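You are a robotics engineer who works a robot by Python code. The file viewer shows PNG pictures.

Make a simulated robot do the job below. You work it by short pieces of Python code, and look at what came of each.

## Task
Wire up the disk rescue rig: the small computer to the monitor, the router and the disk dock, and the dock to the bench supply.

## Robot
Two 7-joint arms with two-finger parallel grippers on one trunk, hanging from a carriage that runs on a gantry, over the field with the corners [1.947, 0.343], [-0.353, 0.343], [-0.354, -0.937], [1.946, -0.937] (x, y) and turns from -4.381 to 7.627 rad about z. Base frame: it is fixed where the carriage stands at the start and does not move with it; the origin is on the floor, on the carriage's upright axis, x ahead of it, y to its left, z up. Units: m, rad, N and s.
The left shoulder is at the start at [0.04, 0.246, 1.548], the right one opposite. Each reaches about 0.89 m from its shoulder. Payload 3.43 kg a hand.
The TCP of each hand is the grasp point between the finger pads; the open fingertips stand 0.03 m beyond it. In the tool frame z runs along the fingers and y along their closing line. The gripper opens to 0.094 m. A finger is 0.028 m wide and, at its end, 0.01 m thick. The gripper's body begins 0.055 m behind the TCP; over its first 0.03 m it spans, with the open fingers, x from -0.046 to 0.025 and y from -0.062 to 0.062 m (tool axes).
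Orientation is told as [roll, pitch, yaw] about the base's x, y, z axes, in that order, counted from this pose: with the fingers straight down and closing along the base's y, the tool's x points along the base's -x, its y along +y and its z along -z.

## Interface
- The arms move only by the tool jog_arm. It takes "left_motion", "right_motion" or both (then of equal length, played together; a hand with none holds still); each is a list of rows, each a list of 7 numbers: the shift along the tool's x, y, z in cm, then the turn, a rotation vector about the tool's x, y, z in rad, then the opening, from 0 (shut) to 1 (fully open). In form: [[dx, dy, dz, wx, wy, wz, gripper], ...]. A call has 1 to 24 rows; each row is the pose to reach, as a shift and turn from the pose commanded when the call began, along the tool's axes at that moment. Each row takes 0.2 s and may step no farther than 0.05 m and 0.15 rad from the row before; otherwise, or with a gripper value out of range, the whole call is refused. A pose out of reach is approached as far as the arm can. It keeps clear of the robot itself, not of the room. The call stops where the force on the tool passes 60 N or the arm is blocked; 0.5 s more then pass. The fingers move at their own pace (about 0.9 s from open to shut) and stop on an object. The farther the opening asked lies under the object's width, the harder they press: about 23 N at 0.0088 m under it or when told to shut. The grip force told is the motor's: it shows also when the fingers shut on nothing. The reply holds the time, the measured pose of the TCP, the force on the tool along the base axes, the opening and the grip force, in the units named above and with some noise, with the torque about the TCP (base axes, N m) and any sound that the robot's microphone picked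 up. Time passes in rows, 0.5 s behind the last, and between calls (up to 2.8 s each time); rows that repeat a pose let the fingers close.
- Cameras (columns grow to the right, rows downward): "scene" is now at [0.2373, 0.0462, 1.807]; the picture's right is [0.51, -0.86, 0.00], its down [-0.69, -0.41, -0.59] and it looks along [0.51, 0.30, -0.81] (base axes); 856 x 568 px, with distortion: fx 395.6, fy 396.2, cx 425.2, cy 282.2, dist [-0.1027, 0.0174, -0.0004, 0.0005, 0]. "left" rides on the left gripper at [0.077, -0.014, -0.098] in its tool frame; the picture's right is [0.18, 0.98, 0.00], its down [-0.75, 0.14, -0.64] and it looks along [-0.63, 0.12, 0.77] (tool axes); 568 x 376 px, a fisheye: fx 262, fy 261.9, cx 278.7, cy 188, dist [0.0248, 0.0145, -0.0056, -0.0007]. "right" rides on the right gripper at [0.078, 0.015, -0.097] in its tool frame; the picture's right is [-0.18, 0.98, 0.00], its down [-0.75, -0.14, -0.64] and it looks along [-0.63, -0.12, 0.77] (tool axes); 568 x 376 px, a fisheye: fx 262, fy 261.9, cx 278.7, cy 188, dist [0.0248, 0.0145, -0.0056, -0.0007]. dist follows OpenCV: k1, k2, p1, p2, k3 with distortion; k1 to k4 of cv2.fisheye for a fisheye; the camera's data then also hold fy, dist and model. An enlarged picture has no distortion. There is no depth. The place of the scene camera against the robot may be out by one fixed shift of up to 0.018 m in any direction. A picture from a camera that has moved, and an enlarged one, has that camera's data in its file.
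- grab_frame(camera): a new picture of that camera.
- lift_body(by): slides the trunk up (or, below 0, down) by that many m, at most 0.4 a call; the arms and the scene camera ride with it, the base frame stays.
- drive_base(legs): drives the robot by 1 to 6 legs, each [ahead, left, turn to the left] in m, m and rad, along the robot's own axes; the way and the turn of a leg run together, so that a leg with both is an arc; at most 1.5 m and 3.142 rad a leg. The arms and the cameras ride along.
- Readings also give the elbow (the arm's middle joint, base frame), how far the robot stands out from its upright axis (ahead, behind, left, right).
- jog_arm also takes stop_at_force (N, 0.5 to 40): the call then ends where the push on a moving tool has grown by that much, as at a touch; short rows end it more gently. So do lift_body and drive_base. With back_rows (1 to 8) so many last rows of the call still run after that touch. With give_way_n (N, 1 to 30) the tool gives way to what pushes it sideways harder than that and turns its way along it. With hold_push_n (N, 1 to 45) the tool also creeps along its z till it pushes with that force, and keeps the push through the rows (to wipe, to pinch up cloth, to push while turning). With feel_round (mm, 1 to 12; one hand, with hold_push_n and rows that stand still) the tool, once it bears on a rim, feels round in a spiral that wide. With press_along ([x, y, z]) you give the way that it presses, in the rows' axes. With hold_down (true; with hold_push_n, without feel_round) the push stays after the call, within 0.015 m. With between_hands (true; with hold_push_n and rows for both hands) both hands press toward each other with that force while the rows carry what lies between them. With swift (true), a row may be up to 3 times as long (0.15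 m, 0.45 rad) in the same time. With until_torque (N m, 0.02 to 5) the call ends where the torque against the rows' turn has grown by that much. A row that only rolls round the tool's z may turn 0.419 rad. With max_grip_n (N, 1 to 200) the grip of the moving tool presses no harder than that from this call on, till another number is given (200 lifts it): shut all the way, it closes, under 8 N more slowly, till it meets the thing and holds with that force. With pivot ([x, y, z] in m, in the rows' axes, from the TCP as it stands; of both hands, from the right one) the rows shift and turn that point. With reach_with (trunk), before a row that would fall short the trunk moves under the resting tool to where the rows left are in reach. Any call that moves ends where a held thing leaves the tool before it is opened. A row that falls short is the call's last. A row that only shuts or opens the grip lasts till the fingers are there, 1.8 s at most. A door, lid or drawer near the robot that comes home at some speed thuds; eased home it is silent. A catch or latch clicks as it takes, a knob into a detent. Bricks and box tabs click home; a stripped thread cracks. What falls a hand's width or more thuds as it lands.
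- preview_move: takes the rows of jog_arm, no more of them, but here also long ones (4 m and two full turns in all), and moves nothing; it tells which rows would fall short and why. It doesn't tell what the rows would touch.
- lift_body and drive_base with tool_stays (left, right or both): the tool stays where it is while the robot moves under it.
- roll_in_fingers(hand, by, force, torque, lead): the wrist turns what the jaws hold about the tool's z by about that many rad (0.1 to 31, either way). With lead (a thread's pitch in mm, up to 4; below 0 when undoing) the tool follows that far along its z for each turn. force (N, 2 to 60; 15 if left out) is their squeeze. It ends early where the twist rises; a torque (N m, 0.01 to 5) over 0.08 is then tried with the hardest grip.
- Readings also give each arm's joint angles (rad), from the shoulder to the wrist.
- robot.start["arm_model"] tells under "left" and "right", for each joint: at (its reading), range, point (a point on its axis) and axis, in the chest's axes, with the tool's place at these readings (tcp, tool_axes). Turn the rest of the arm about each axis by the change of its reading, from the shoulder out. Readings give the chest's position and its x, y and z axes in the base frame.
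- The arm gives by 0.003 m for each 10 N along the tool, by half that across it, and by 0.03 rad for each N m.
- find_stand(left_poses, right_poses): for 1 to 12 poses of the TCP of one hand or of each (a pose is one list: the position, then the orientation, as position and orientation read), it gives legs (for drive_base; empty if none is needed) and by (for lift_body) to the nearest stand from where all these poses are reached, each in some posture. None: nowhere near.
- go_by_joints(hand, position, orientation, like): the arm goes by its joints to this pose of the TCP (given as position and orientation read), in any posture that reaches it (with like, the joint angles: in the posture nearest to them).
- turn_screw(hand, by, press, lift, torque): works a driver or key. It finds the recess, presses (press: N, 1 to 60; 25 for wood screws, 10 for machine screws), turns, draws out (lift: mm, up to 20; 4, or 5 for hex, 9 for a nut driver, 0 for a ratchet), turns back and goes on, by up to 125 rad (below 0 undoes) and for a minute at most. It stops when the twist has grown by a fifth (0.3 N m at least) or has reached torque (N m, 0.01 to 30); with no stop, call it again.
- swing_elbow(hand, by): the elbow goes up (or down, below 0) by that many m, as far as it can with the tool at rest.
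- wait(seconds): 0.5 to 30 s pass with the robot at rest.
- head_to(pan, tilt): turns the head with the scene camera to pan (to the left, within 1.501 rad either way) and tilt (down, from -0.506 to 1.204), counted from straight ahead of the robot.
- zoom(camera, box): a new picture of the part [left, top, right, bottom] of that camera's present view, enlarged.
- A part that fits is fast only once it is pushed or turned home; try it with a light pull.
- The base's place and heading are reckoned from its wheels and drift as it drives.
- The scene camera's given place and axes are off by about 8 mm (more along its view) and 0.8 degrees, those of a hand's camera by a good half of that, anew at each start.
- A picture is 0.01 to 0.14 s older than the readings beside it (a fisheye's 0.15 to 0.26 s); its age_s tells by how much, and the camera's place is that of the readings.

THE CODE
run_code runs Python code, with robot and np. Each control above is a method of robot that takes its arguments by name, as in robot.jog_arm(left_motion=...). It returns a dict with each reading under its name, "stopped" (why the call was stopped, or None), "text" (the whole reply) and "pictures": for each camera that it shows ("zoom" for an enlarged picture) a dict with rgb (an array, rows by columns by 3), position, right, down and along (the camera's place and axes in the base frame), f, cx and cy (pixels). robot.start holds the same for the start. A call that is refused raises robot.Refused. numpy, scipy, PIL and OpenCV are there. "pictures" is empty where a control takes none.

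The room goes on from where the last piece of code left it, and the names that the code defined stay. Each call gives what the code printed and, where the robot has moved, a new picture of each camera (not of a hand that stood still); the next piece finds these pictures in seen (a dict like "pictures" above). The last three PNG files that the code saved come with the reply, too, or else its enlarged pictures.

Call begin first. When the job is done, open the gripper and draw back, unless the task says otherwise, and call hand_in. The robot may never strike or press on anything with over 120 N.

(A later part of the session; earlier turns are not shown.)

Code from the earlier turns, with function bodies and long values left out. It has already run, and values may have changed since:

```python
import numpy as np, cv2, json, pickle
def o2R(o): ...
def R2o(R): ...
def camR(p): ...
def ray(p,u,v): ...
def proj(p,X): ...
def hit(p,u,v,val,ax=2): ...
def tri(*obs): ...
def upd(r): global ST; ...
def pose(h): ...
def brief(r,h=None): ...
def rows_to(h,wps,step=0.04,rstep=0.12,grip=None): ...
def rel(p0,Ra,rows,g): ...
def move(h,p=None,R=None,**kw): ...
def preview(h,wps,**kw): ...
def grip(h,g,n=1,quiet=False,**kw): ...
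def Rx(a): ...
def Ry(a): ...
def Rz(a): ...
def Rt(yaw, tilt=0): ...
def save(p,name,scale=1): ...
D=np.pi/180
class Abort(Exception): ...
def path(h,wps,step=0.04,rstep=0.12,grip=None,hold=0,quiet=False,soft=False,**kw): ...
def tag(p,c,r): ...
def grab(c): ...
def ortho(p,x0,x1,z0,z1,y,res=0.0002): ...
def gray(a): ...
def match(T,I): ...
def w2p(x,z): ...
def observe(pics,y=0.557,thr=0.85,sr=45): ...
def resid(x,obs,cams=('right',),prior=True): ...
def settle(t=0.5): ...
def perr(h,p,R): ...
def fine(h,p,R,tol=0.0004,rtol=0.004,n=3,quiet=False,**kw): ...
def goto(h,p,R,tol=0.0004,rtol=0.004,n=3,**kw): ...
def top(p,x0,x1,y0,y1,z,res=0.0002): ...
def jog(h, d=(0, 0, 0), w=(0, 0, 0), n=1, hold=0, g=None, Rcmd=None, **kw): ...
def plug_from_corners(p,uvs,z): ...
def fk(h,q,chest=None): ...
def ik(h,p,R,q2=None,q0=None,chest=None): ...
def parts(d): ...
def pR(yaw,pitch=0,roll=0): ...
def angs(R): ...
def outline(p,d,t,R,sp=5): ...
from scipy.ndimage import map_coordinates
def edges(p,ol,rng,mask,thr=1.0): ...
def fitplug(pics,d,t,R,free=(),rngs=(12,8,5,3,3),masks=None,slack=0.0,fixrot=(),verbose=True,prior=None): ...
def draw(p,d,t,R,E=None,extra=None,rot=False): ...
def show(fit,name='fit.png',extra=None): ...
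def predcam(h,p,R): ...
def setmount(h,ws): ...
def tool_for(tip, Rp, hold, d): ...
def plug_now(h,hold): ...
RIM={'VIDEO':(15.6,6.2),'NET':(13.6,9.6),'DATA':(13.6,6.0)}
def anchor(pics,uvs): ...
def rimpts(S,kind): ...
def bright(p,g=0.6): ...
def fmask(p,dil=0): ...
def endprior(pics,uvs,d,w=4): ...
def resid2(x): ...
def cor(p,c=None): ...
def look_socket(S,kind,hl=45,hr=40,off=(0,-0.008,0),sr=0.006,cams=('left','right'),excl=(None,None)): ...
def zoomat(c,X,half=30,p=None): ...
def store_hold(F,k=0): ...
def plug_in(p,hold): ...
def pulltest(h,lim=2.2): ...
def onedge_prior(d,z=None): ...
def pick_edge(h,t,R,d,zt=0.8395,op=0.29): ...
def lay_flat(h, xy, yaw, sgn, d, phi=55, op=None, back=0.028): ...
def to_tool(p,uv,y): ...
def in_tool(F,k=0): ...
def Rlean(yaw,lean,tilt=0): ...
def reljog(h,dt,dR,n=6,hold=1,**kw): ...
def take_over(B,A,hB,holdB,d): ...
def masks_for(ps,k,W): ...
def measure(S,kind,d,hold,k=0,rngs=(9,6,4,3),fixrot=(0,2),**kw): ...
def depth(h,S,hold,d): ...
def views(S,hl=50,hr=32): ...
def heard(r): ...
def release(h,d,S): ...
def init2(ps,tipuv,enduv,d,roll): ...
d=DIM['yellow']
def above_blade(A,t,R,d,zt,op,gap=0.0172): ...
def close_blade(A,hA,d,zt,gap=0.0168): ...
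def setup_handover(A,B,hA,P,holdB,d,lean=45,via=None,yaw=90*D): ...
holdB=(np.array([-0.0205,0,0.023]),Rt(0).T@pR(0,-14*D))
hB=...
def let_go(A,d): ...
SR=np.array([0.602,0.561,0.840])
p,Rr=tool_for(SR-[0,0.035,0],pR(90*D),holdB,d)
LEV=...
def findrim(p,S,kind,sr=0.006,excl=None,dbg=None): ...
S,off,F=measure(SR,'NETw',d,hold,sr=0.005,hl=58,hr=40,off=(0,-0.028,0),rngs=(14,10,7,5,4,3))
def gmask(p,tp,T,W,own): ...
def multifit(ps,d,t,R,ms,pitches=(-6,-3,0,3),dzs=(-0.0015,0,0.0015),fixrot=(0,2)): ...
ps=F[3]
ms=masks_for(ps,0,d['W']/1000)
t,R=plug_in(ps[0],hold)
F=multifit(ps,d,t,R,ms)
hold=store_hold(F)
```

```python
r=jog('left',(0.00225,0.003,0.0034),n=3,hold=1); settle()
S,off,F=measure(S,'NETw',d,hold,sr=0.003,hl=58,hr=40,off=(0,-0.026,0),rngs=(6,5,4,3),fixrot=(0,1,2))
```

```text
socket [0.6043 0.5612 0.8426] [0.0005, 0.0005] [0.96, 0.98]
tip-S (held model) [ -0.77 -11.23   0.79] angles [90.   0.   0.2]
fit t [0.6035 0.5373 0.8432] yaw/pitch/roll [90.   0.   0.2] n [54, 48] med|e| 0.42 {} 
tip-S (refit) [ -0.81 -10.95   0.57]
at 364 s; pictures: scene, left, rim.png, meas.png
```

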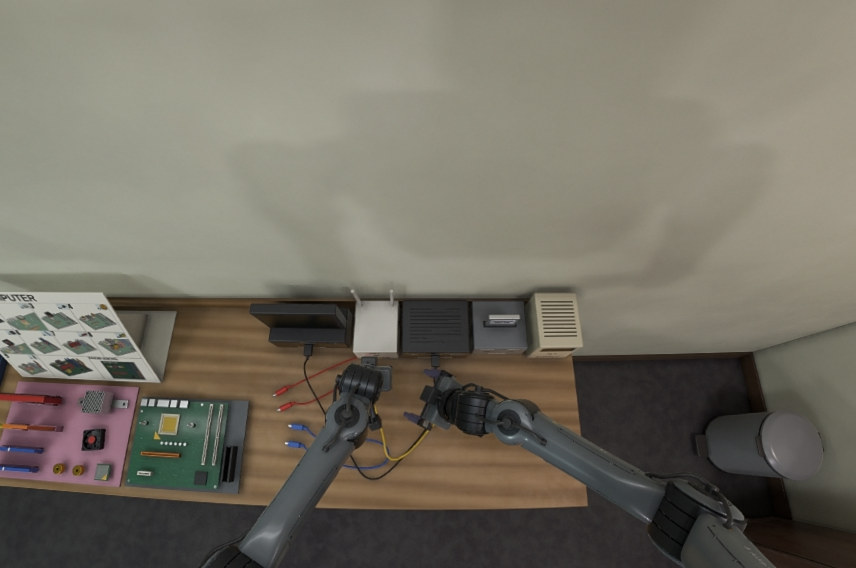

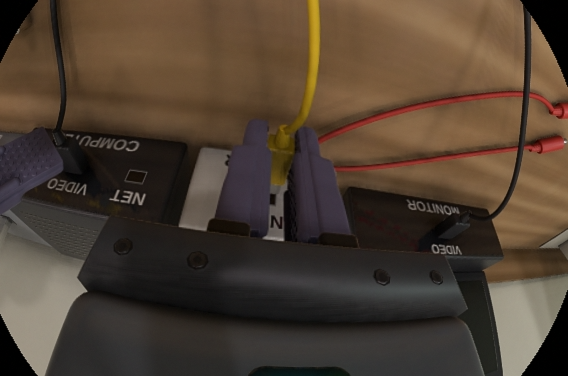

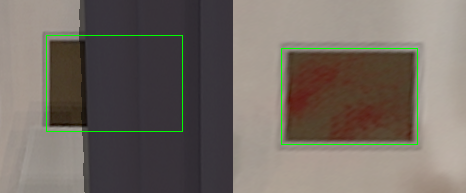

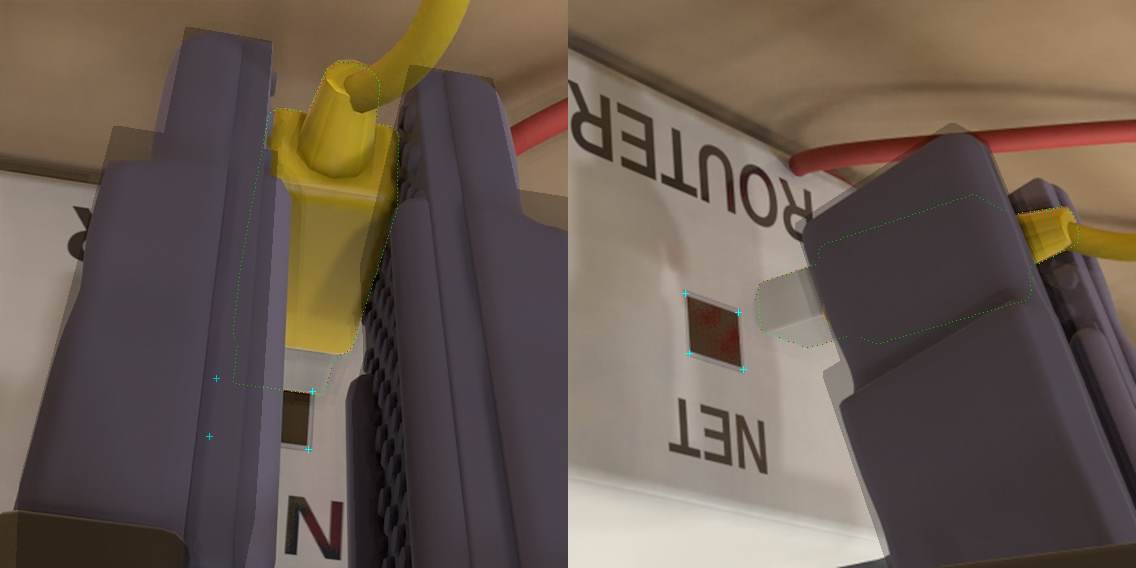

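```python
r=jog('left',(0.0005,0.007,-0.0004),n=3,hold=1); brief(r,'left')
r=jog('left',(0,0.020,0),n=24,stop_at_force=7); brief(r,'left'); depth('left',S,hold,d); views(S)
```

```text
left p [0.6052, 0.5202, 0.8617] o [0.003, -0.248, 1.57] F [-1.3, -0.2, -0.6] T [0.06, 0.02, 0.0] w 0.014 gf 22.8
 t 364.8 stopped: None ["left joints allow a turn about the tool's z of: [5.76, -0.698]", 'stops so far: 1']
left p [0.6047, 0.5284, 0.8627] o [0.0, -0.252, 1.57] F [1.0, -1.4, 2.7] T [0.08, 0.0, 0.01] w 0.014 gf 22.7
 t 367.9 stopped: stopped in row 13 (left hand): the force on the tool changed by as much as was asked; the commanded pose now lies on the row's line, as far along as the tool got ["left joints allow a turn about the tool's z of: [5.76, -0.698]", 'stops so far: 1', "stopped in row 13 (left hand): the force on the tool changed by as much as was asked; the commanded pose now lies on the row's line, as far along as the tool got"]
front face - S [ 0.3 -8.7  0.5] tip depth 4.3
at 368 s; pictures: scene, left, b.png
```

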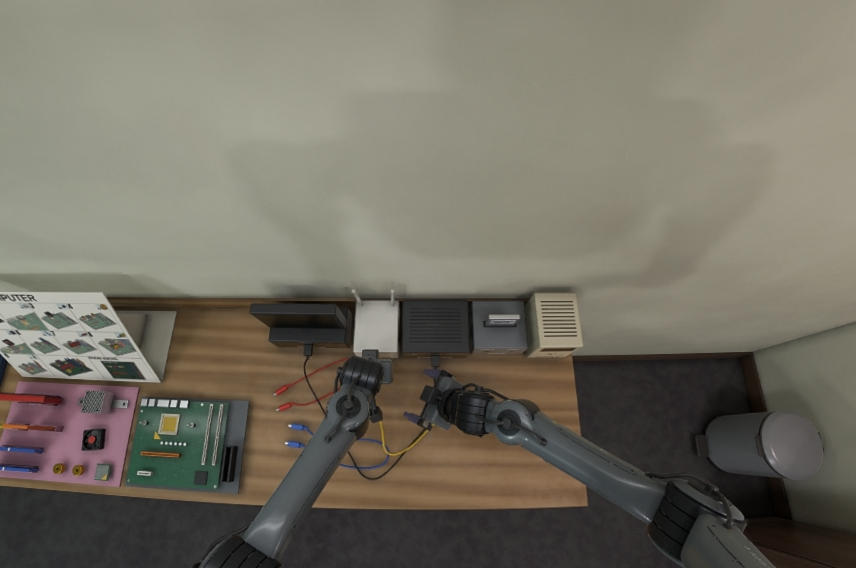

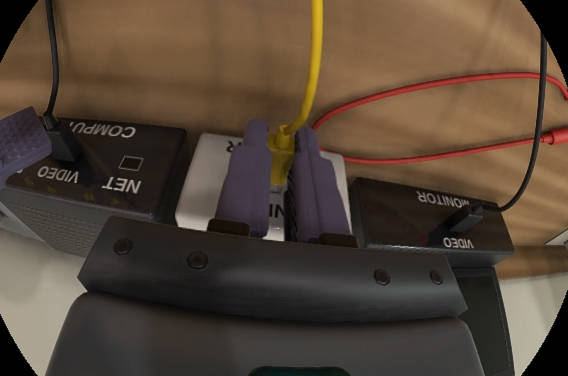

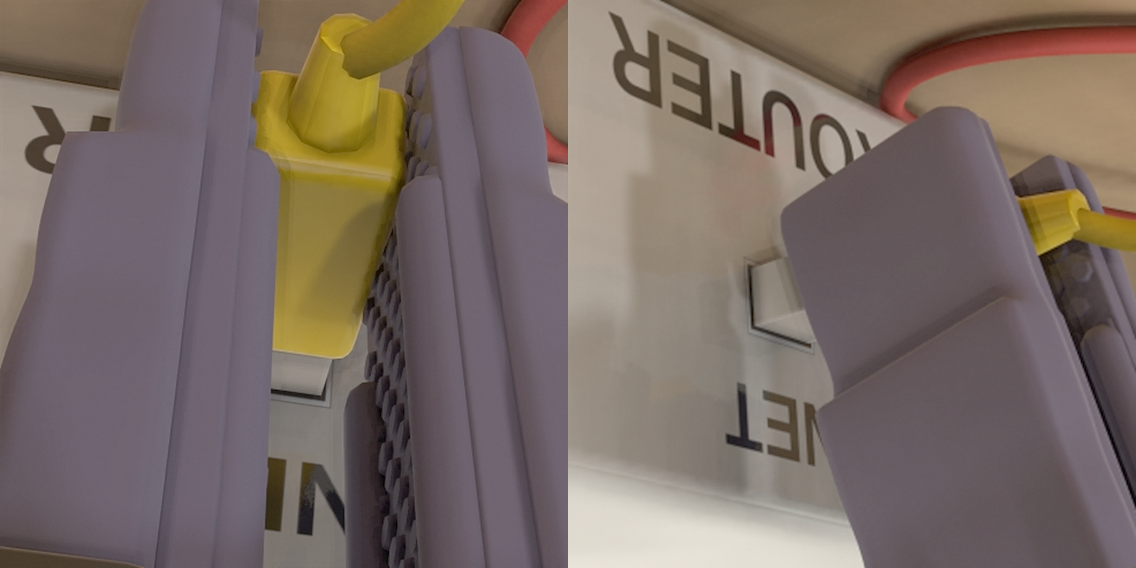

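```python
r=jog('left',(0.0002,0,0.0006),hold=1); brief(r,'left')
r=jog('left',(0,0.020,0),n=24,stop_at_force=21); brief(r,'left'); depth('left',S,hold,d); views(S)
```

```text
left p [0.6045, 0.5285, 0.863] o [0.0, -0.25, 1.569] F [1.5, -0.4, 1.0] T [0.03, -0.06, -0.05] w 0.014 gf 23.3
 t 368.5 stopped: None ["left joints allow a turn about the tool's z of: [5.76, -0.698]", 'stops so far: 1']
left p [0.6037, 0.5384, 0.8613] o [0.004, -0.235, 1.57] F [0.5, -16.1, 7.9] T [-0.06, -0.04, -0.05] w 0.014 gf 23.2
 t 373.4 stopped: None ["left joints allow a turn about the tool's z of: [5.76, -0.698]", 'heard: snap', 'stops so far: 1']
front face - S [-0.8  0.9 -1.3] tip depth 13.9
at 373 s; pictures: scene, left, b.png
```

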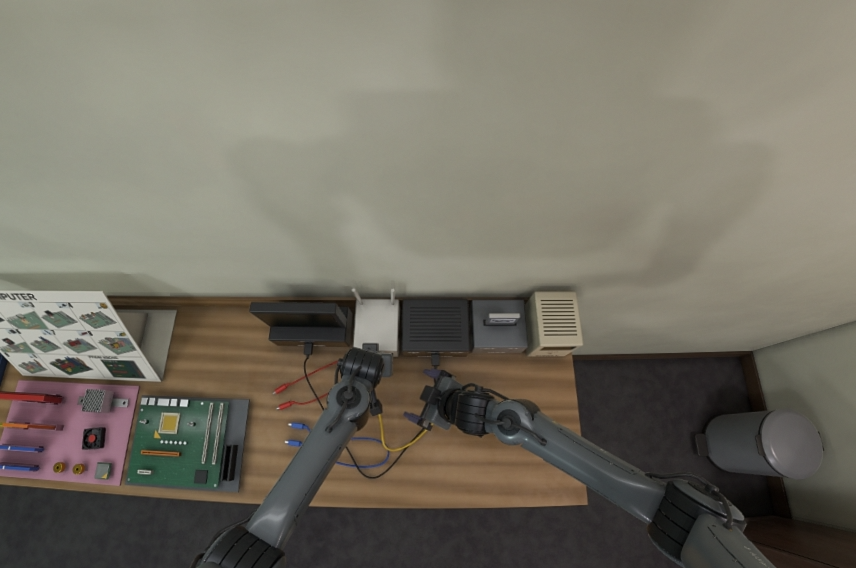

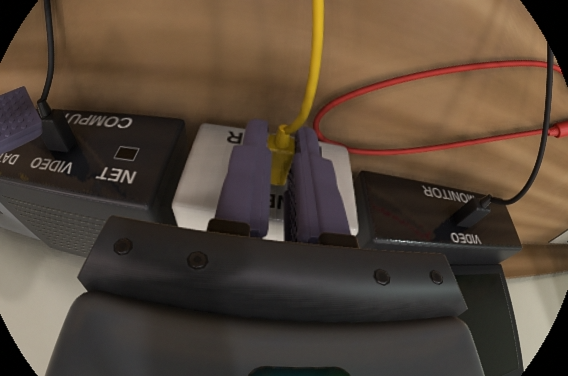

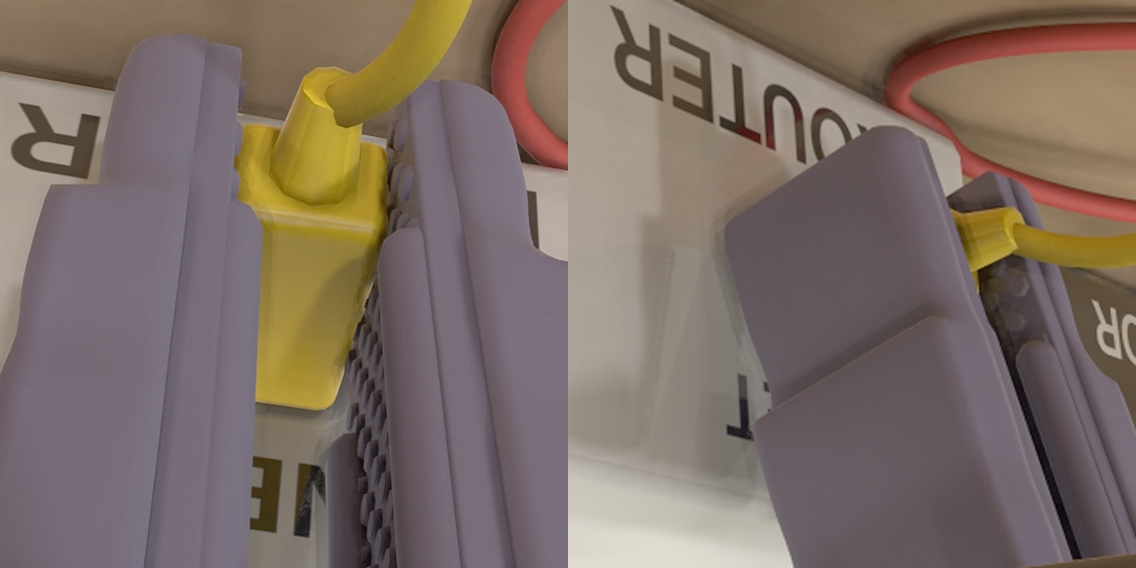

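```python
release('left',d,S)
path('left',[([0.60,0.49,0.94],None),([0.56,0.44,0.95],Rt(70*D,15*D))],grip=1.0)
path('right',[([0.76,0.44,0.93],Rt(140*D,20*D)),([0.80,0.44,0.92],Rt(90*D,0))]); settle()
```

```text
pull [0.6038, 0.5381, 0.8618] [0.7, -5.0, 2.5] []
  pull [0.6041, 0.5378, 0.8635] [2.1, 1.4, 0.6] []
  pull [0.6044, 0.5376, 0.8634] [0.8, 3.3, -1.0] []
left p [0.6042, 0.5377, 0.8634] o [0.003, -0.246, 1.571] F [0.4, -2.6, 0.9] T [-0.02, -0.03, -0.01] w 0.014 gf 22.8
 t 378.1 stopped: None ["left joints allow a turn about the tool's z of: [5.76, -0.698]", 'stops so far: 1']
left p [0.6034, 0.5384, 0.8636] o [0.001, -0.246, 1.571] F [0.1, -0.2, -0.2] T [-0.01, -0.02, 0.0] w 0.0228 gf 0.1
 t 379.3 stopped: None ["left joints allow a turn about the tool's z of: [5.76, -0.698]", 'stops so far: 1']
left p [0.6038, 0.5294, 0.908] o [0.001, -0.246, 1.571] F [0.1, 0.8, -0.1] T [0.0, 0.03, 0.0] w 0.0228 gf 0.1
 t 380.9 stopped: None ["left joints allow a turn about the tool's z of: [5.934, -0.873]", 'stops so far: 1']
left p [0.5577, 0.4386, 0.9512] o [0.005, -0.264, 1.218] F [-0.6, -0.1, 0.3] T [0.0, 0.0, -0.01] w 0.0939 gf 0.0
 t 383.0 stopped: None ["left joints allow a turn about the tool's z of: [5.411, -1.047]", 'stops so far: 1']
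right p [0.8001, 0.4398, 0.9182] o [-0.002, -0.003, 1.574] F [-0.1, 0.0, 0.8] T [-0.07, -0.03, 0.03] w 0.0939 gf 0.1
 t 385.7 stopped: None ["right joints allow a turn about the tool's z of: [2.967, -6.109]", 'stops so far: 1']
at 386 s; pictures: scene, right, left, b.png
```

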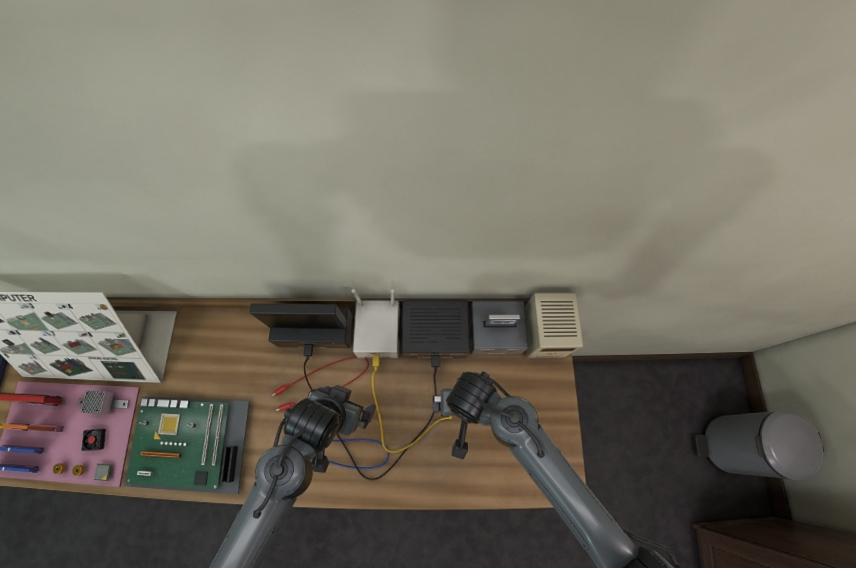

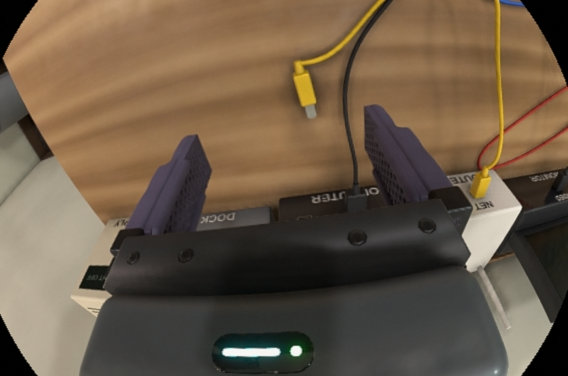

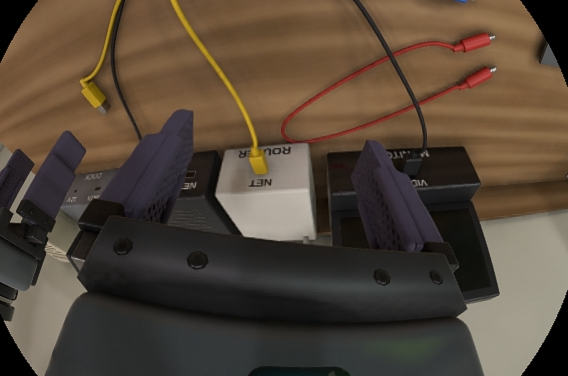

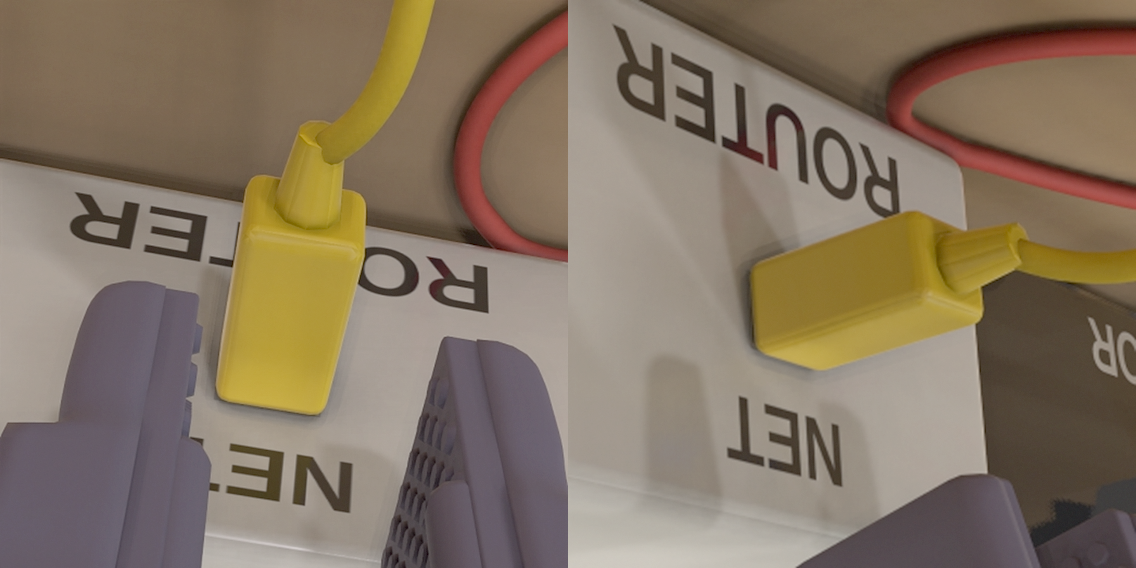

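```python
def locate(h,uv_front,uv_rear,d,roll=-90,zc=None,half=50,pic=None):
    w=cor(pic or grab(h)); zt=0.8+d['W']/1000
    a,b=hit(w,*uv_front,zt),hit(w,*uv_rear,zt); yaw=np.arctan2(*(a-b)[1::-1]); zc=0.8+d['W']/2000
    z=cor(zoomat(h,(a+b)/2,half=half))
    F=fitplug([z],d,[a[0],a[1],zc],pR(yaw,0,roll*D),rngs=(25,18,12,8,5,3),fixrot=(0,2) if not d.get('round') else (0,1),prior=lambda t_,R_: np.array([(t_[2]-zc)*1500])); show(F); return F
Fy=locate('right',(309,105),(301,76),d)
move('right',[0.93,0.42,0.95],Rt(110*D,10*D))
t,R=Fy[:2]; yaw=angs(R)[0]*D; g=t+0.017*R[:,0]
preview('left',[([g[0],g[1],0.90],Rt(yaw)),([g[0],g[1],0.833],Rt(yaw))])
```

```text
fit t [0.7793 0.4533 0.8075] yaw/pitch/roll [ 96.3   0.  -90. ] n [140] med|e| 0.46 {} 
right p [0.9291, 0.4225, 0.9513] o [0.001, -0.178, 1.922] F [0.0, 0.4, 0.8] T [0.06, 0.0, -0.02] w 0.0939 gf 0.1
 t 387.6 stopped: None ["right joints allow a turn about the tool's z of: [2.443, -5.236]", 'stops so far: 1']
every row is in reach
at 388 s; pictures: scene, right, fit.png
```

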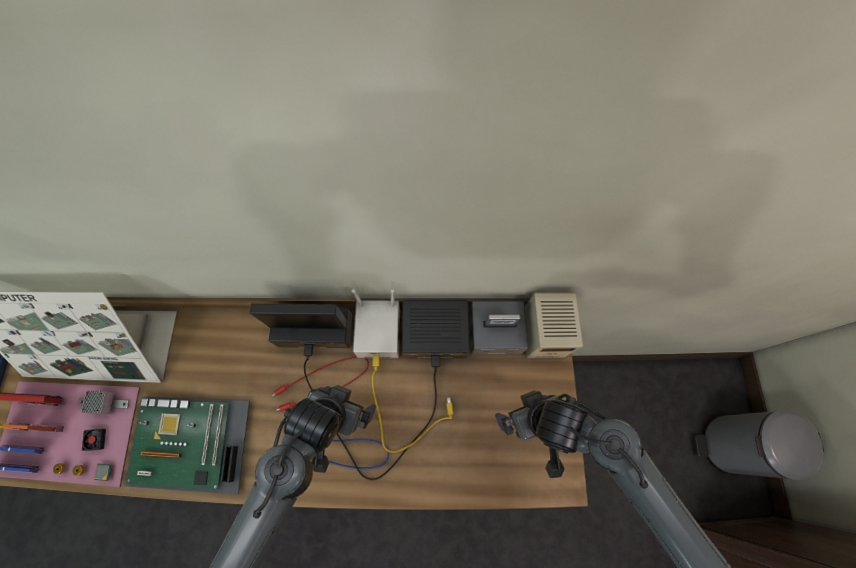

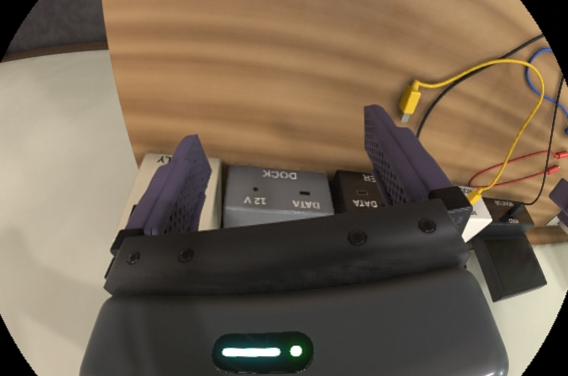

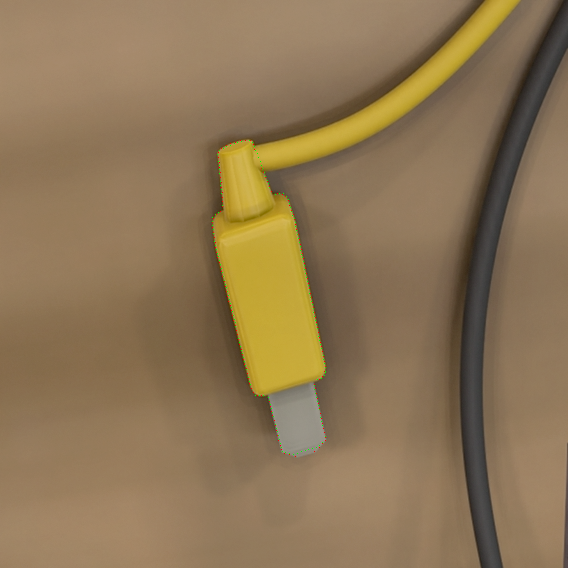

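```python
move('left',[g[0],g[1],0.90],Rt(yaw),grip=0.25,step=0.03)
hA=above_blade('left',t,R,d,0.8335,0.23)
```

```text
left p [0.7792, 0.4703, 0.9011] o [-0.004, -0.001, 1.684] F [0.9, 0.0, -0.5] T [-0.04, 0.01, -0.01] w 0.024 gf 0.2
 t 390.3 stopped: None ["left joints allow a turn about the tool's z of: [6.283, 0.0]", 'stops so far: 1']
left p [0.7768, 0.4723, 0.8629] o [0.001, -0.006, 1.676] F [0.0, -0.3, -0.6] T [-0.01, -0.01, 0.02] w 0.0217 gf 0.0
 t 393.3 stopped: None ['stops so far: 1']
left p [0.7767, 0.469, 0.8361] o [-0.007, -0.002, 1.683] F [-0.6, 0.3, -0.3] T [0.0, 0.0, 0.02] w 0.0217 gf 0.1
 t 396.3 stopped: None ['stops so far: 1']
fit t [0.7798 0.4535 0.8075] yaw/pitch/roll [ 96.2   0.  -90. ] n [196] med|e| 0.27 {} 
in tool [ 0.0163 -0.0008  0.0289] [ -0.1826  -0.1334 -89.5479]
at 396 s; pictures: scene, left, fit.png
```

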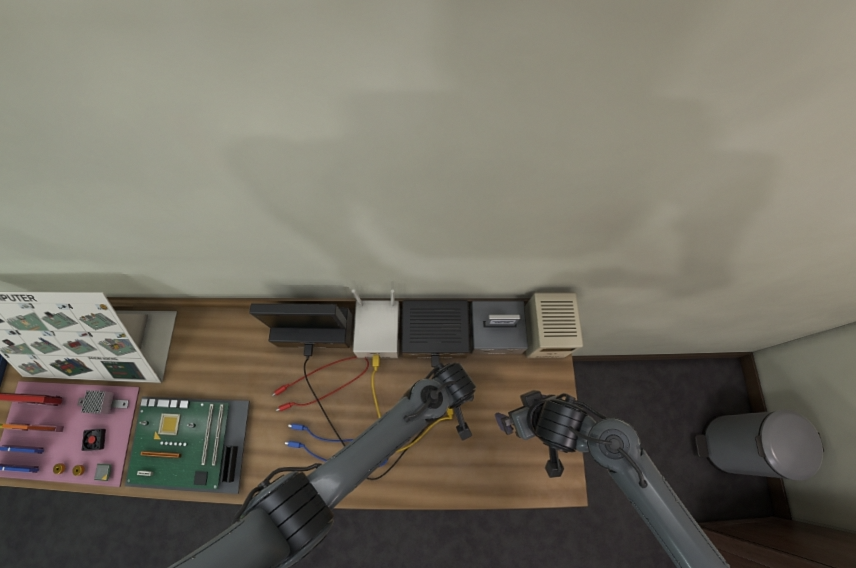

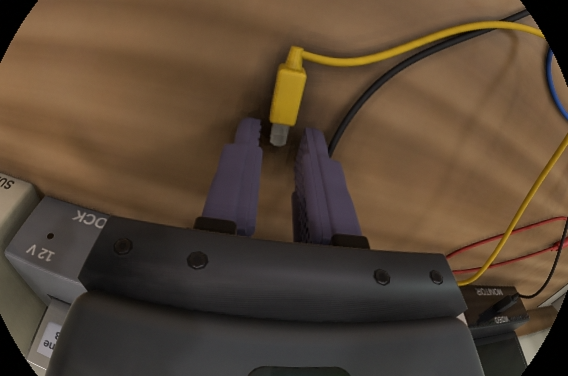

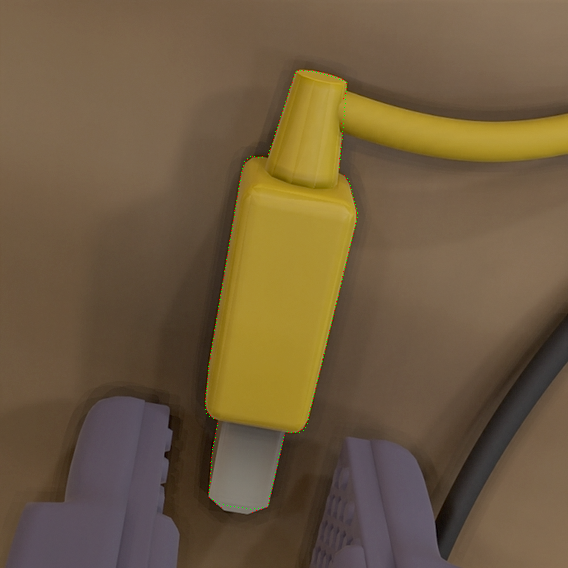

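```python
hA=close_blade('left',hA,d,0.8335)
def setup_handover(A,B,hA,P,holdB,d,lean=45,via=None,yaw=90*D,a_first=True):
    sg=1 if A=='right' else -1
    RA=Rlean(yaw,sg*lean*D); pA=np.array(P)-RA@hA[0]
    R=RA@hA[1]
    if R[2,2]<0: R=R@Rx(np.pi); hA=(hA[0],hA[1]@Rx(np.pi))
    RB=R@holdB[1].T; pB=np.array(P)-RB@holdB[0]
    fa=lambda: path(A,(via or [])+[(pA,RA)],step=0.02,rstep=0.08,hold=1)
    fb=lambda: move(B,pB-RB[:,2]*0.11,RB,step=0.03,rstep=0.1,grip=(d['W']+15)/94)
    if a_first: fa(); fb()
    else: fb(); fa()
    settle(); t,R=plug_now(A,hA); RB=R@holdB[1].T; pB=t-RB@holdB[0]
    move(B,pB-RB[:,2]*0.03,RB,step=0.02,hold=1); settle()
    t,R=plug_now(A,hA); c=t-R[:,0]*0.014
    zb=cor(zoomat(B,c,half=50)); za_=cor(zoomat(A,c,half=58))
    t,R=plug_in(za_,hA)
    F=fitplug([zb,za_],d,t,R,rngs=(18,12,8,5,3),slack=0.0007); show(F)
    hB=store_hold(F,0); print('in B',hB[0],angs(Rt(0)@hB[1])); h2=store_hold(F,1); print('in A',h2[0],angs(Rt(0)@h2[1]))
    return hB
hB=setup_handover('left','right',hA,[0.72,0.44,0.895],holdB,d,via=[([0.73,0.46,0.91],Rlean(92*D,-15*D))])
```

```text
left p [0.7772, 0.4702, 0.8335] o [-0.007, -0.002, 1.683] F [0.8, 0.1, 0.0] T [0.03, 0.04, -0.02] w 0.0217 gf 0.0
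 t 397.4 stopped: None ["left joints allow a turn about the tool's z of: [5.934, 0.0]", 'stops so far: 1']
left p [0.7773, 0.4704, 0.8336] o [-0.007, -0.002, 1.683] F [-0.9, -0.5, -0.1] T [0.0, 0.01, -0.01] w 0.0073 gf 22.9
 t 398.4 stopped: None ["left joints allow a turn about the tool's z of: [5.934, 0.0]", 'stops so far: 1']
left p [0.7783, 0.4719, 0.8827] o [-0.007, -0.002, 1.683] F [0.2, 1.1, 0.1] T [0.03, -0.05, 0.0] w 0.0073 gf 22.9
 t 399.8 stopped: None ["left joints allow a turn about the tool's z of: [6.283, -0.698]", 'stops so far: 1']
left p [0.7015, 0.4543, 0.9149] o [-0.783, 0.0, 1.568] F [0.1, 0.8, -1.5] T [0.01, 0.03, 0.07] w 0.0073 gf 22.9
 t 402.4 stopped: None ["left joints allow a turn about the tool's z of: [5.585, -0.698]", 'stops so far: 1']
right p [0.8096, 0.3844, 0.985] o [0.802, -0.17, 1.393] F [-0.3, -0.4, 0.6] T [-0.03, 0.0, 0.01] w 0.0298 gf 0.0
 t 404.7 stopped: None ["right joints allow a turn about the tool's z of: [1.92, -4.712]", 'stops so far: 1']
right p [0.7526, 0.4072, 0.9299] o [0.801, -0.171, 1.393] F [0.3, -0.7, -0.3] T [0.02, -0.02, 0.01] w 0.0298 gf 0.1
 t 407.2 stopped: None ["right joints allow a turn about the tool's z of: [1.396, -5.236]", 'stops so far: 1']
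fit t [0.7187 0.4371 0.8973] yaw/pitch/roll [90.1  0.3 46.6] n [142, 171] med|e| 0.46 {} [[-0.4, 0.3, -0.0], [0.4, -0.3, 0.0]]
in B [-0.0178  0.0008  0.0519] [  0.376  -13.9532   1.5726]
in A [0.0171 0.0001 0.0253] [ 0.0104  0.4417 91.2381]
at 408 s; pictures: scene, right, left, fit.png
```

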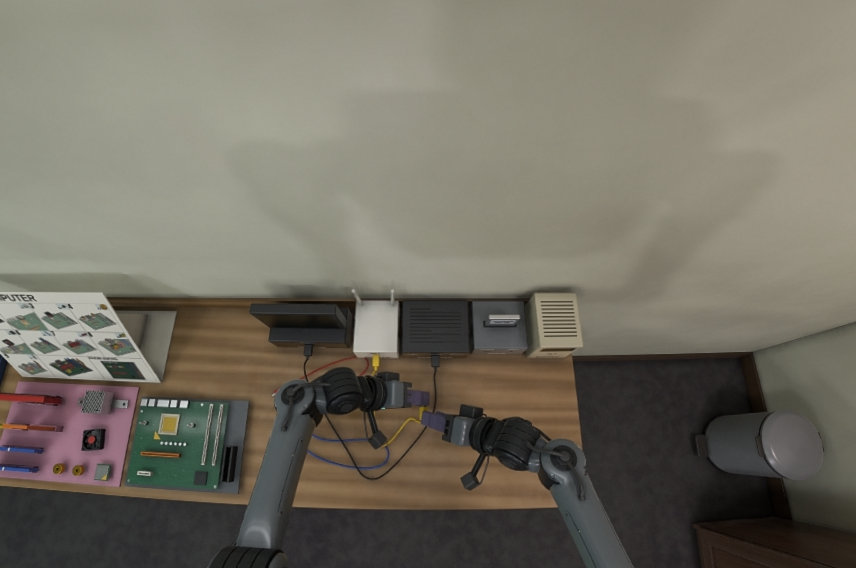

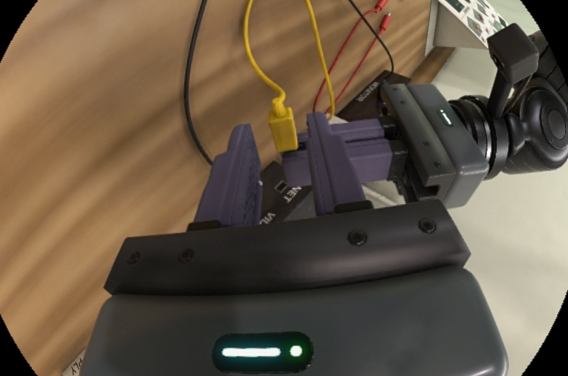

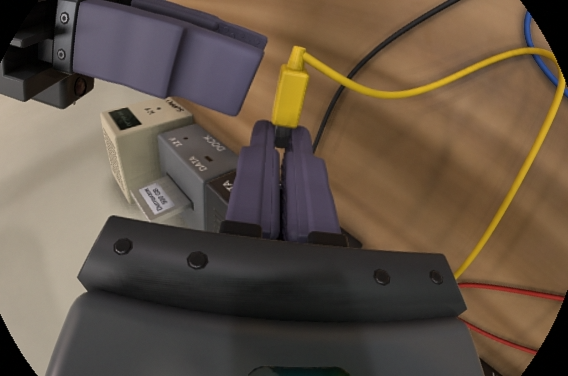

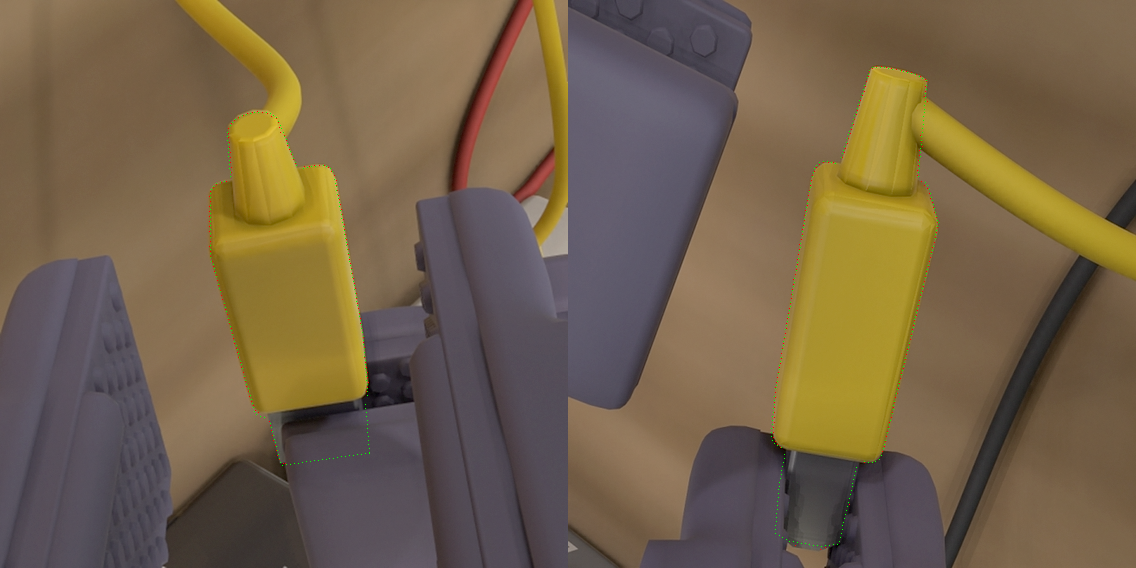

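```python
take_over('right','left',hB,holdB,d)
let_go('left',d)
SN=np.array([0.6945,0.561,0.840])
hold=(np.array([-0.0195,0,0.024]),Rt(0).T@pR(0,-14*D))
path('left',[([0.60,0.44,0.95],Rt(50*D,25*D)),([0.568,0.455,0.90],Rt(30*D,30*D))],grip=1.0,hold=1)
p,Rr=tool_for(SN-[0,0.014,0],pR(90*D),hold,d)
path('right',[([0.71,0.46,0.885],Rr),(p-[0,0.015,0],Rr),(p,Rr)],step=0.02,rstep=0.08,hold=1); fine('right',p,Rr,n=1)
def first_measure(S0,kind,d,hold,B,hl=58,hr=42,sr=0.005):
    O='left' if B=='right' else 'right'
    S,ps=look_socket(S0,kind,hl=hl,hr=hr,off=(0,-0.03,0),sr=sr,cams=(B,O))
    t,R=plug_in(ps[0],hold); ms=masks_for(ps,0,d['W']/1000)
    F=multifit(ps,d,t,R,ms,pitches=(-3,0,3)); show(F,extra=rimpts(S,kind))
    hold=store_hold(F); off=F[0]+F[1][:,0]*d['bl']/1000-S; print('hold',hold[0],angs(Rt(0)@hold[1]),'tip-S',off*1000)
    return S,off,F,hold
S,off,F,hold=first_measure(SN,'NET',d,hold,'right')
```

```text
right p [0.7319, 0.41, 0.9096] o [0.83, -0.166, 1.389] F [0.1, 0.2, -0.1] T [-0.02, -0.04, 0.03] w 0.0298 gf 0.0
 t 409.9 stopped: None ["right joints allow a turn about the tool's z of: [1.222, -5.411]", 'stops so far: 1']
right p [0.7322, 0.4099, 0.9093] o [0.83, -0.174, 1.388] F [0.5, -0.3, -0.8] T [0.0, -0.03, -0.03] w 0.0141 gf 23.0
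 t 411.6 stopped: None ["right joints allow a turn about the tool's z of: [1.222, -5.411]", 'stops so far: 1']
left p [0.701, 0.4547, 0.9152] o [-0.778, -0.001, 1.568] F [-0.1, 0.0, 0.7] T [0.03, -0.03, -0.01] w 0.0073 gf 23.1
 t 411.6 stopped: None ["right joints allow a turn about the tool's z of: [1.222, -5.411]", 'stops so far: 1']
left p [0.701, 0.4546, 0.9151] o [-0.785, -0.001, 1.567] F [-0.1, 0.7, -0.7] T [0.0, 0.03, 0.01] w 0.022 gf 0.1
 t 412.8 stopped: None ["left joints allow a turn about the tool's z of: [5.585, -0.698]", 'stops so far: 1']
left p [0.6593, 0.465, 0.9578] o [-0.784, -0.001, 1.568] F [0.4, 0.0, -0.2] T [0.0, 0.01, 0.01] w 0.022 gf 0.0
right p [0.7323, 0.41, 0.9095] o [0.831, -0.175, 1.39] F [0.4, 0.2, -0.6] T [-0.02, 0.01, 0.04] w 0.014 gf 22.6
 t 414.5 stopped: None ["left joints allow a turn about the tool's z of: [5.411, -1.92]", 'stops so far: 1']
left p [0.5679, 0.4523, 0.8995] o [0.002, -0.521, 0.522] F [-0.7, -0.3, -0.4] T [0.03, -0.01, 0.02] w 0.0936 gf 0.1
 t 417.6 stopped: None ["left joints allow a turn about the tool's z of: [4.189, -2.618]", 'stops so far: 1']
right p [0.6945, 0.5097, 0.8596] o [0.005, -0.241, 1.574] F [-0.2, 0.0, 0.9] T [-0.02, 0.03, 0.0] w 0.014 gf 22.9
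 t 421.2 stopped: None ["right joints allow a turn about the tool's z of: [0.524, -5.934]", 'stops so far: 1']
right p [0.694, 0.5098, 0.8581] o [-0.005, -0.243, 1.578] F [-0.2, -0.8, -0.9] T [0.0, 0.02, 0.02] w 0.014 gf 22.8
 t 422.8 stopped: None ['stops so far: 1']
socket [0.693  0.5604 0.8405] [0.0003, 0.0003] [0.76, 0.97]
best 680 [0.6939 0.5367 0.8401] [90.2 -0.6 -0.3]
hold [-0.0217  0.0006  0.0238] [  0.0062 -14.5786   0.0008] tip-S [  0.8544 -10.6942  -0.4742]
at 423 s; pictures: scene, right, left, rim.png, fit.png
```

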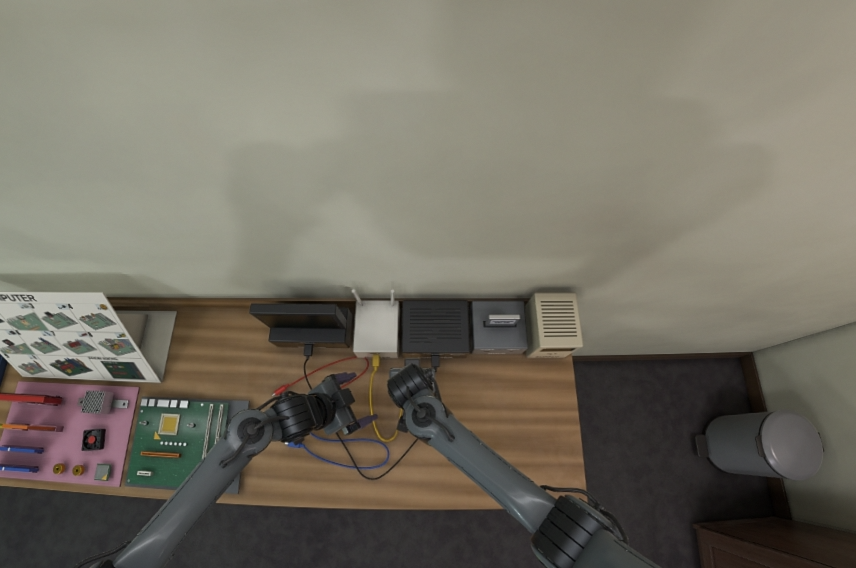

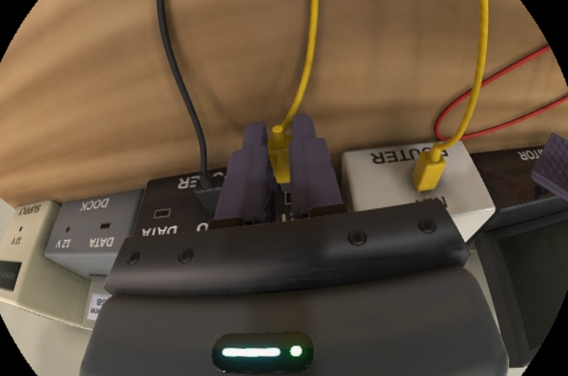

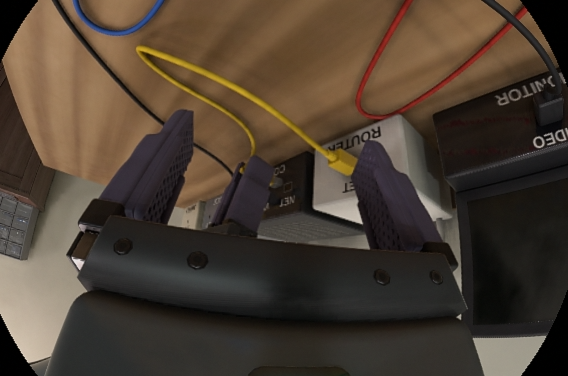

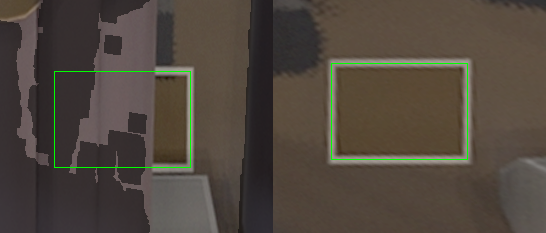

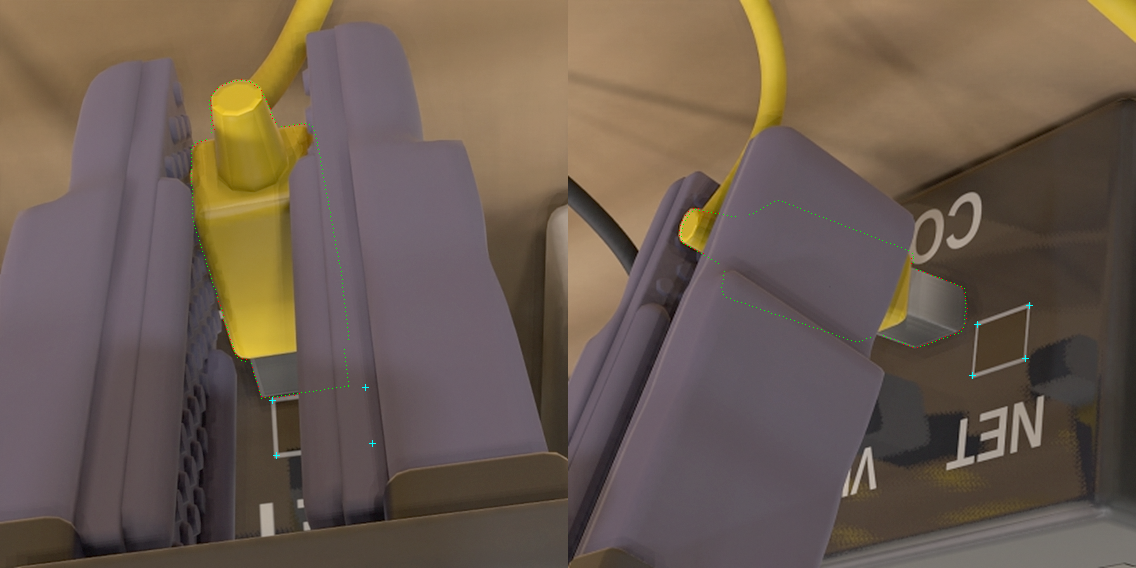

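```python
def views(S,B='left',hl=50,hr=32):
    O='left' if B=='right' else 'right'
    zl=zoomat(B,S-[0,0.012,0],half=hl); zr=zoomat(O,S-[0,0.012,0],half=hr); save(np.hstack([bright(zl),bright(zr)]),'b.png')
r=jog('right',(-0.0007,0.007,0.0007),n=3,hold=1); brief(r,'right')
r=jog('right',(0,0.020,0),n=24,stop_at_force=7); brief(r,'right'); depth('right',S,hold,d); views(S,'right')
```

```text
right p [0.6946, 0.5181, 0.8588] o [-0.006, -0.244, 1.576] F [0.4, 0.2, -0.8] T [-0.02, -0.01, -0.02] w 0.014 gf 22.8
 t 423.6 stopped: None ["right joints allow a turn about the tool's z of: [0.524, -5.934]", 'stops so far: 1']
right p [0.6948, 0.5289, 0.8582] o [-0.006, -0.244, 1.576] F [0.6, -2.3, 1.0] T [0.01, -0.02, -0.01] w 0.014 gf 22.4
 t 427.8 stopped: stopped in row 19 (right hand): the force on the tool changed by as much as was asked; the commanded pose now lies on the row's line, as far along as the tool got ["right joints allow a turn about the tool's z of: [0.349, -5.934]", 'stops so far: 1', "stopped in row 19 (right hand): the force on the tool changed by as much as was asked; the commanded pose now lies on the row's line, as far along as the tool got"]
front face - S [ 1.2 -4.7 -0.2] tip depth 8.3
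at 428 s; pictures: scene, right, b.png
```

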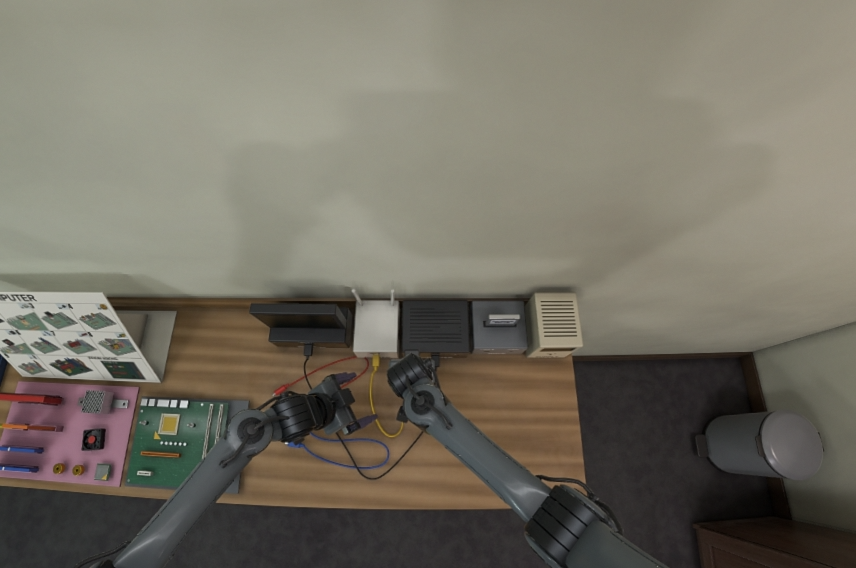

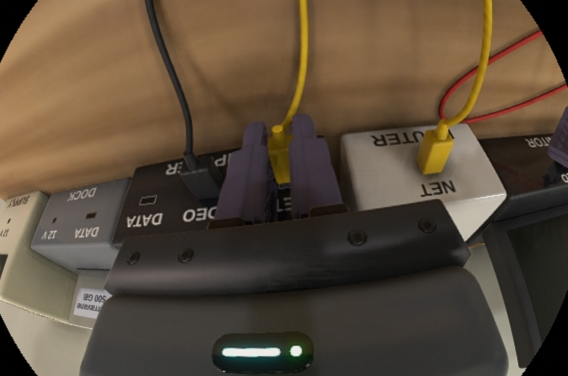

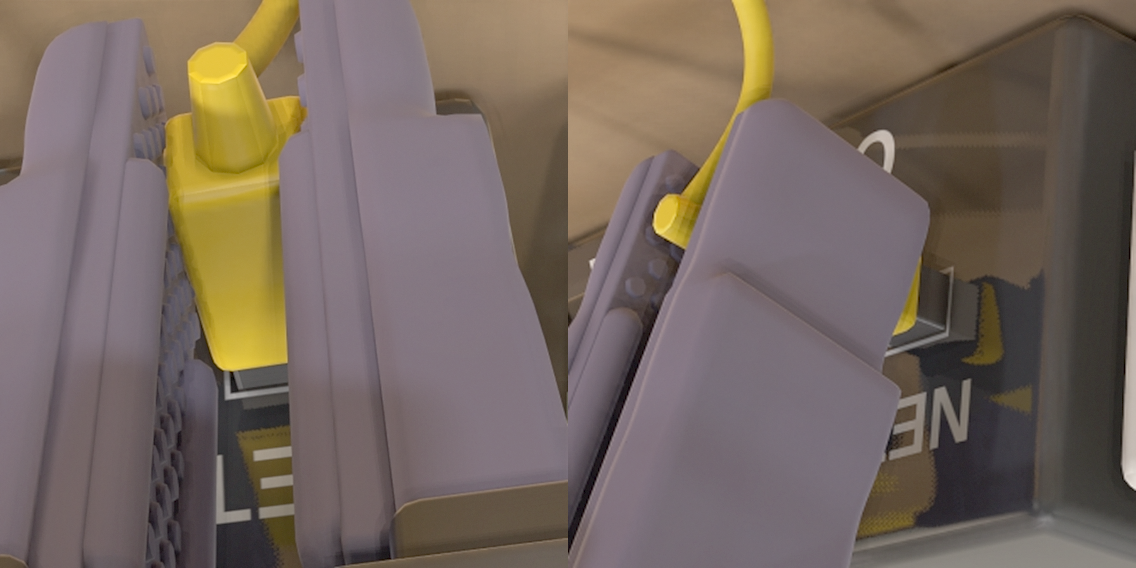

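```python
def release(h,d,S):
    pulltest(h)
    grip(h,(d['W']+9)/94,n=3)
    r=jog(h,(0,-0.010,0.045),n=6,hold=1); brief(r,h)
    settle(); views(S,h)
r=jog('right',(0,0.017,0),n=21,stop_at_force=21); brief(r,'right'); depth('right',S,hold,d)
if heard(r): release('right',d,S)
else: views(S,'right')
```

```text
right p [0.6946, 0.5352, 0.857] o [-0.008, -0.229, 1.574] F [1.9, -19.2, 8.7] T [-0.14, -0.02, -0.07] w 0.014 gf 23.2
 t 432.5 stopped: None ["right joints allow a turn about the tool's z of: [0.175, -5.934]", 'heard: snap', 'stops so far: 1']
front face - S [ 1.1  1.3 -1.8] tip depth 14.3
  pull [0.6947, 0.535, 0.8568] [0.0, -2.9, 0.7] []
  pull [0.6947, 0.535, 0.8568] [-1.4, 0.9, -1.4] []
  pull [0.6947, 0.535, 0.8569] [-1.1, 1.5, -0.1] []
  pull [0.6946, 0.5349, 0.8568] [1.1, 3.0, -1.9] []
right p [0.6945, 0.5349, 0.8568] o [-0.007, -0.237, 1.574] F [1.9, -2.8, -0.6] T [-0.13, -0.02, -0.06] w 0.014 gf 23.0
 t 438.6 stopped: None ["right joints allow a turn about the tool's z of: [0.349, -5.934]", 'stops so far: 1']
right p [0.6941, 0.5354, 0.8561] o [-0.009, -0.246, 1.574] F [0.8, -0.7, -0.8] T [-0.01, 0.0, -0.04] w 0.0229 gf 0.0
 t 440.4 stopped: None ["right joints allow a turn about the tool's z of: [0.349, -5.934]", 'stops so far: 1']
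right p [0.6933, 0.5249, 0.9028] o [-0.008, -0.246, 1.571] F [-0.6, -0.3, -0.1] T [0.01, 0.01, 0.02] w 0.0229 gf 0.1
 t 442.1 stopped: None ["right joints allow a turn about the tool's z of: [0.698, -6.109]", 'stops so far: 1']
at 443 s; pictures: scene, right, b.png
```

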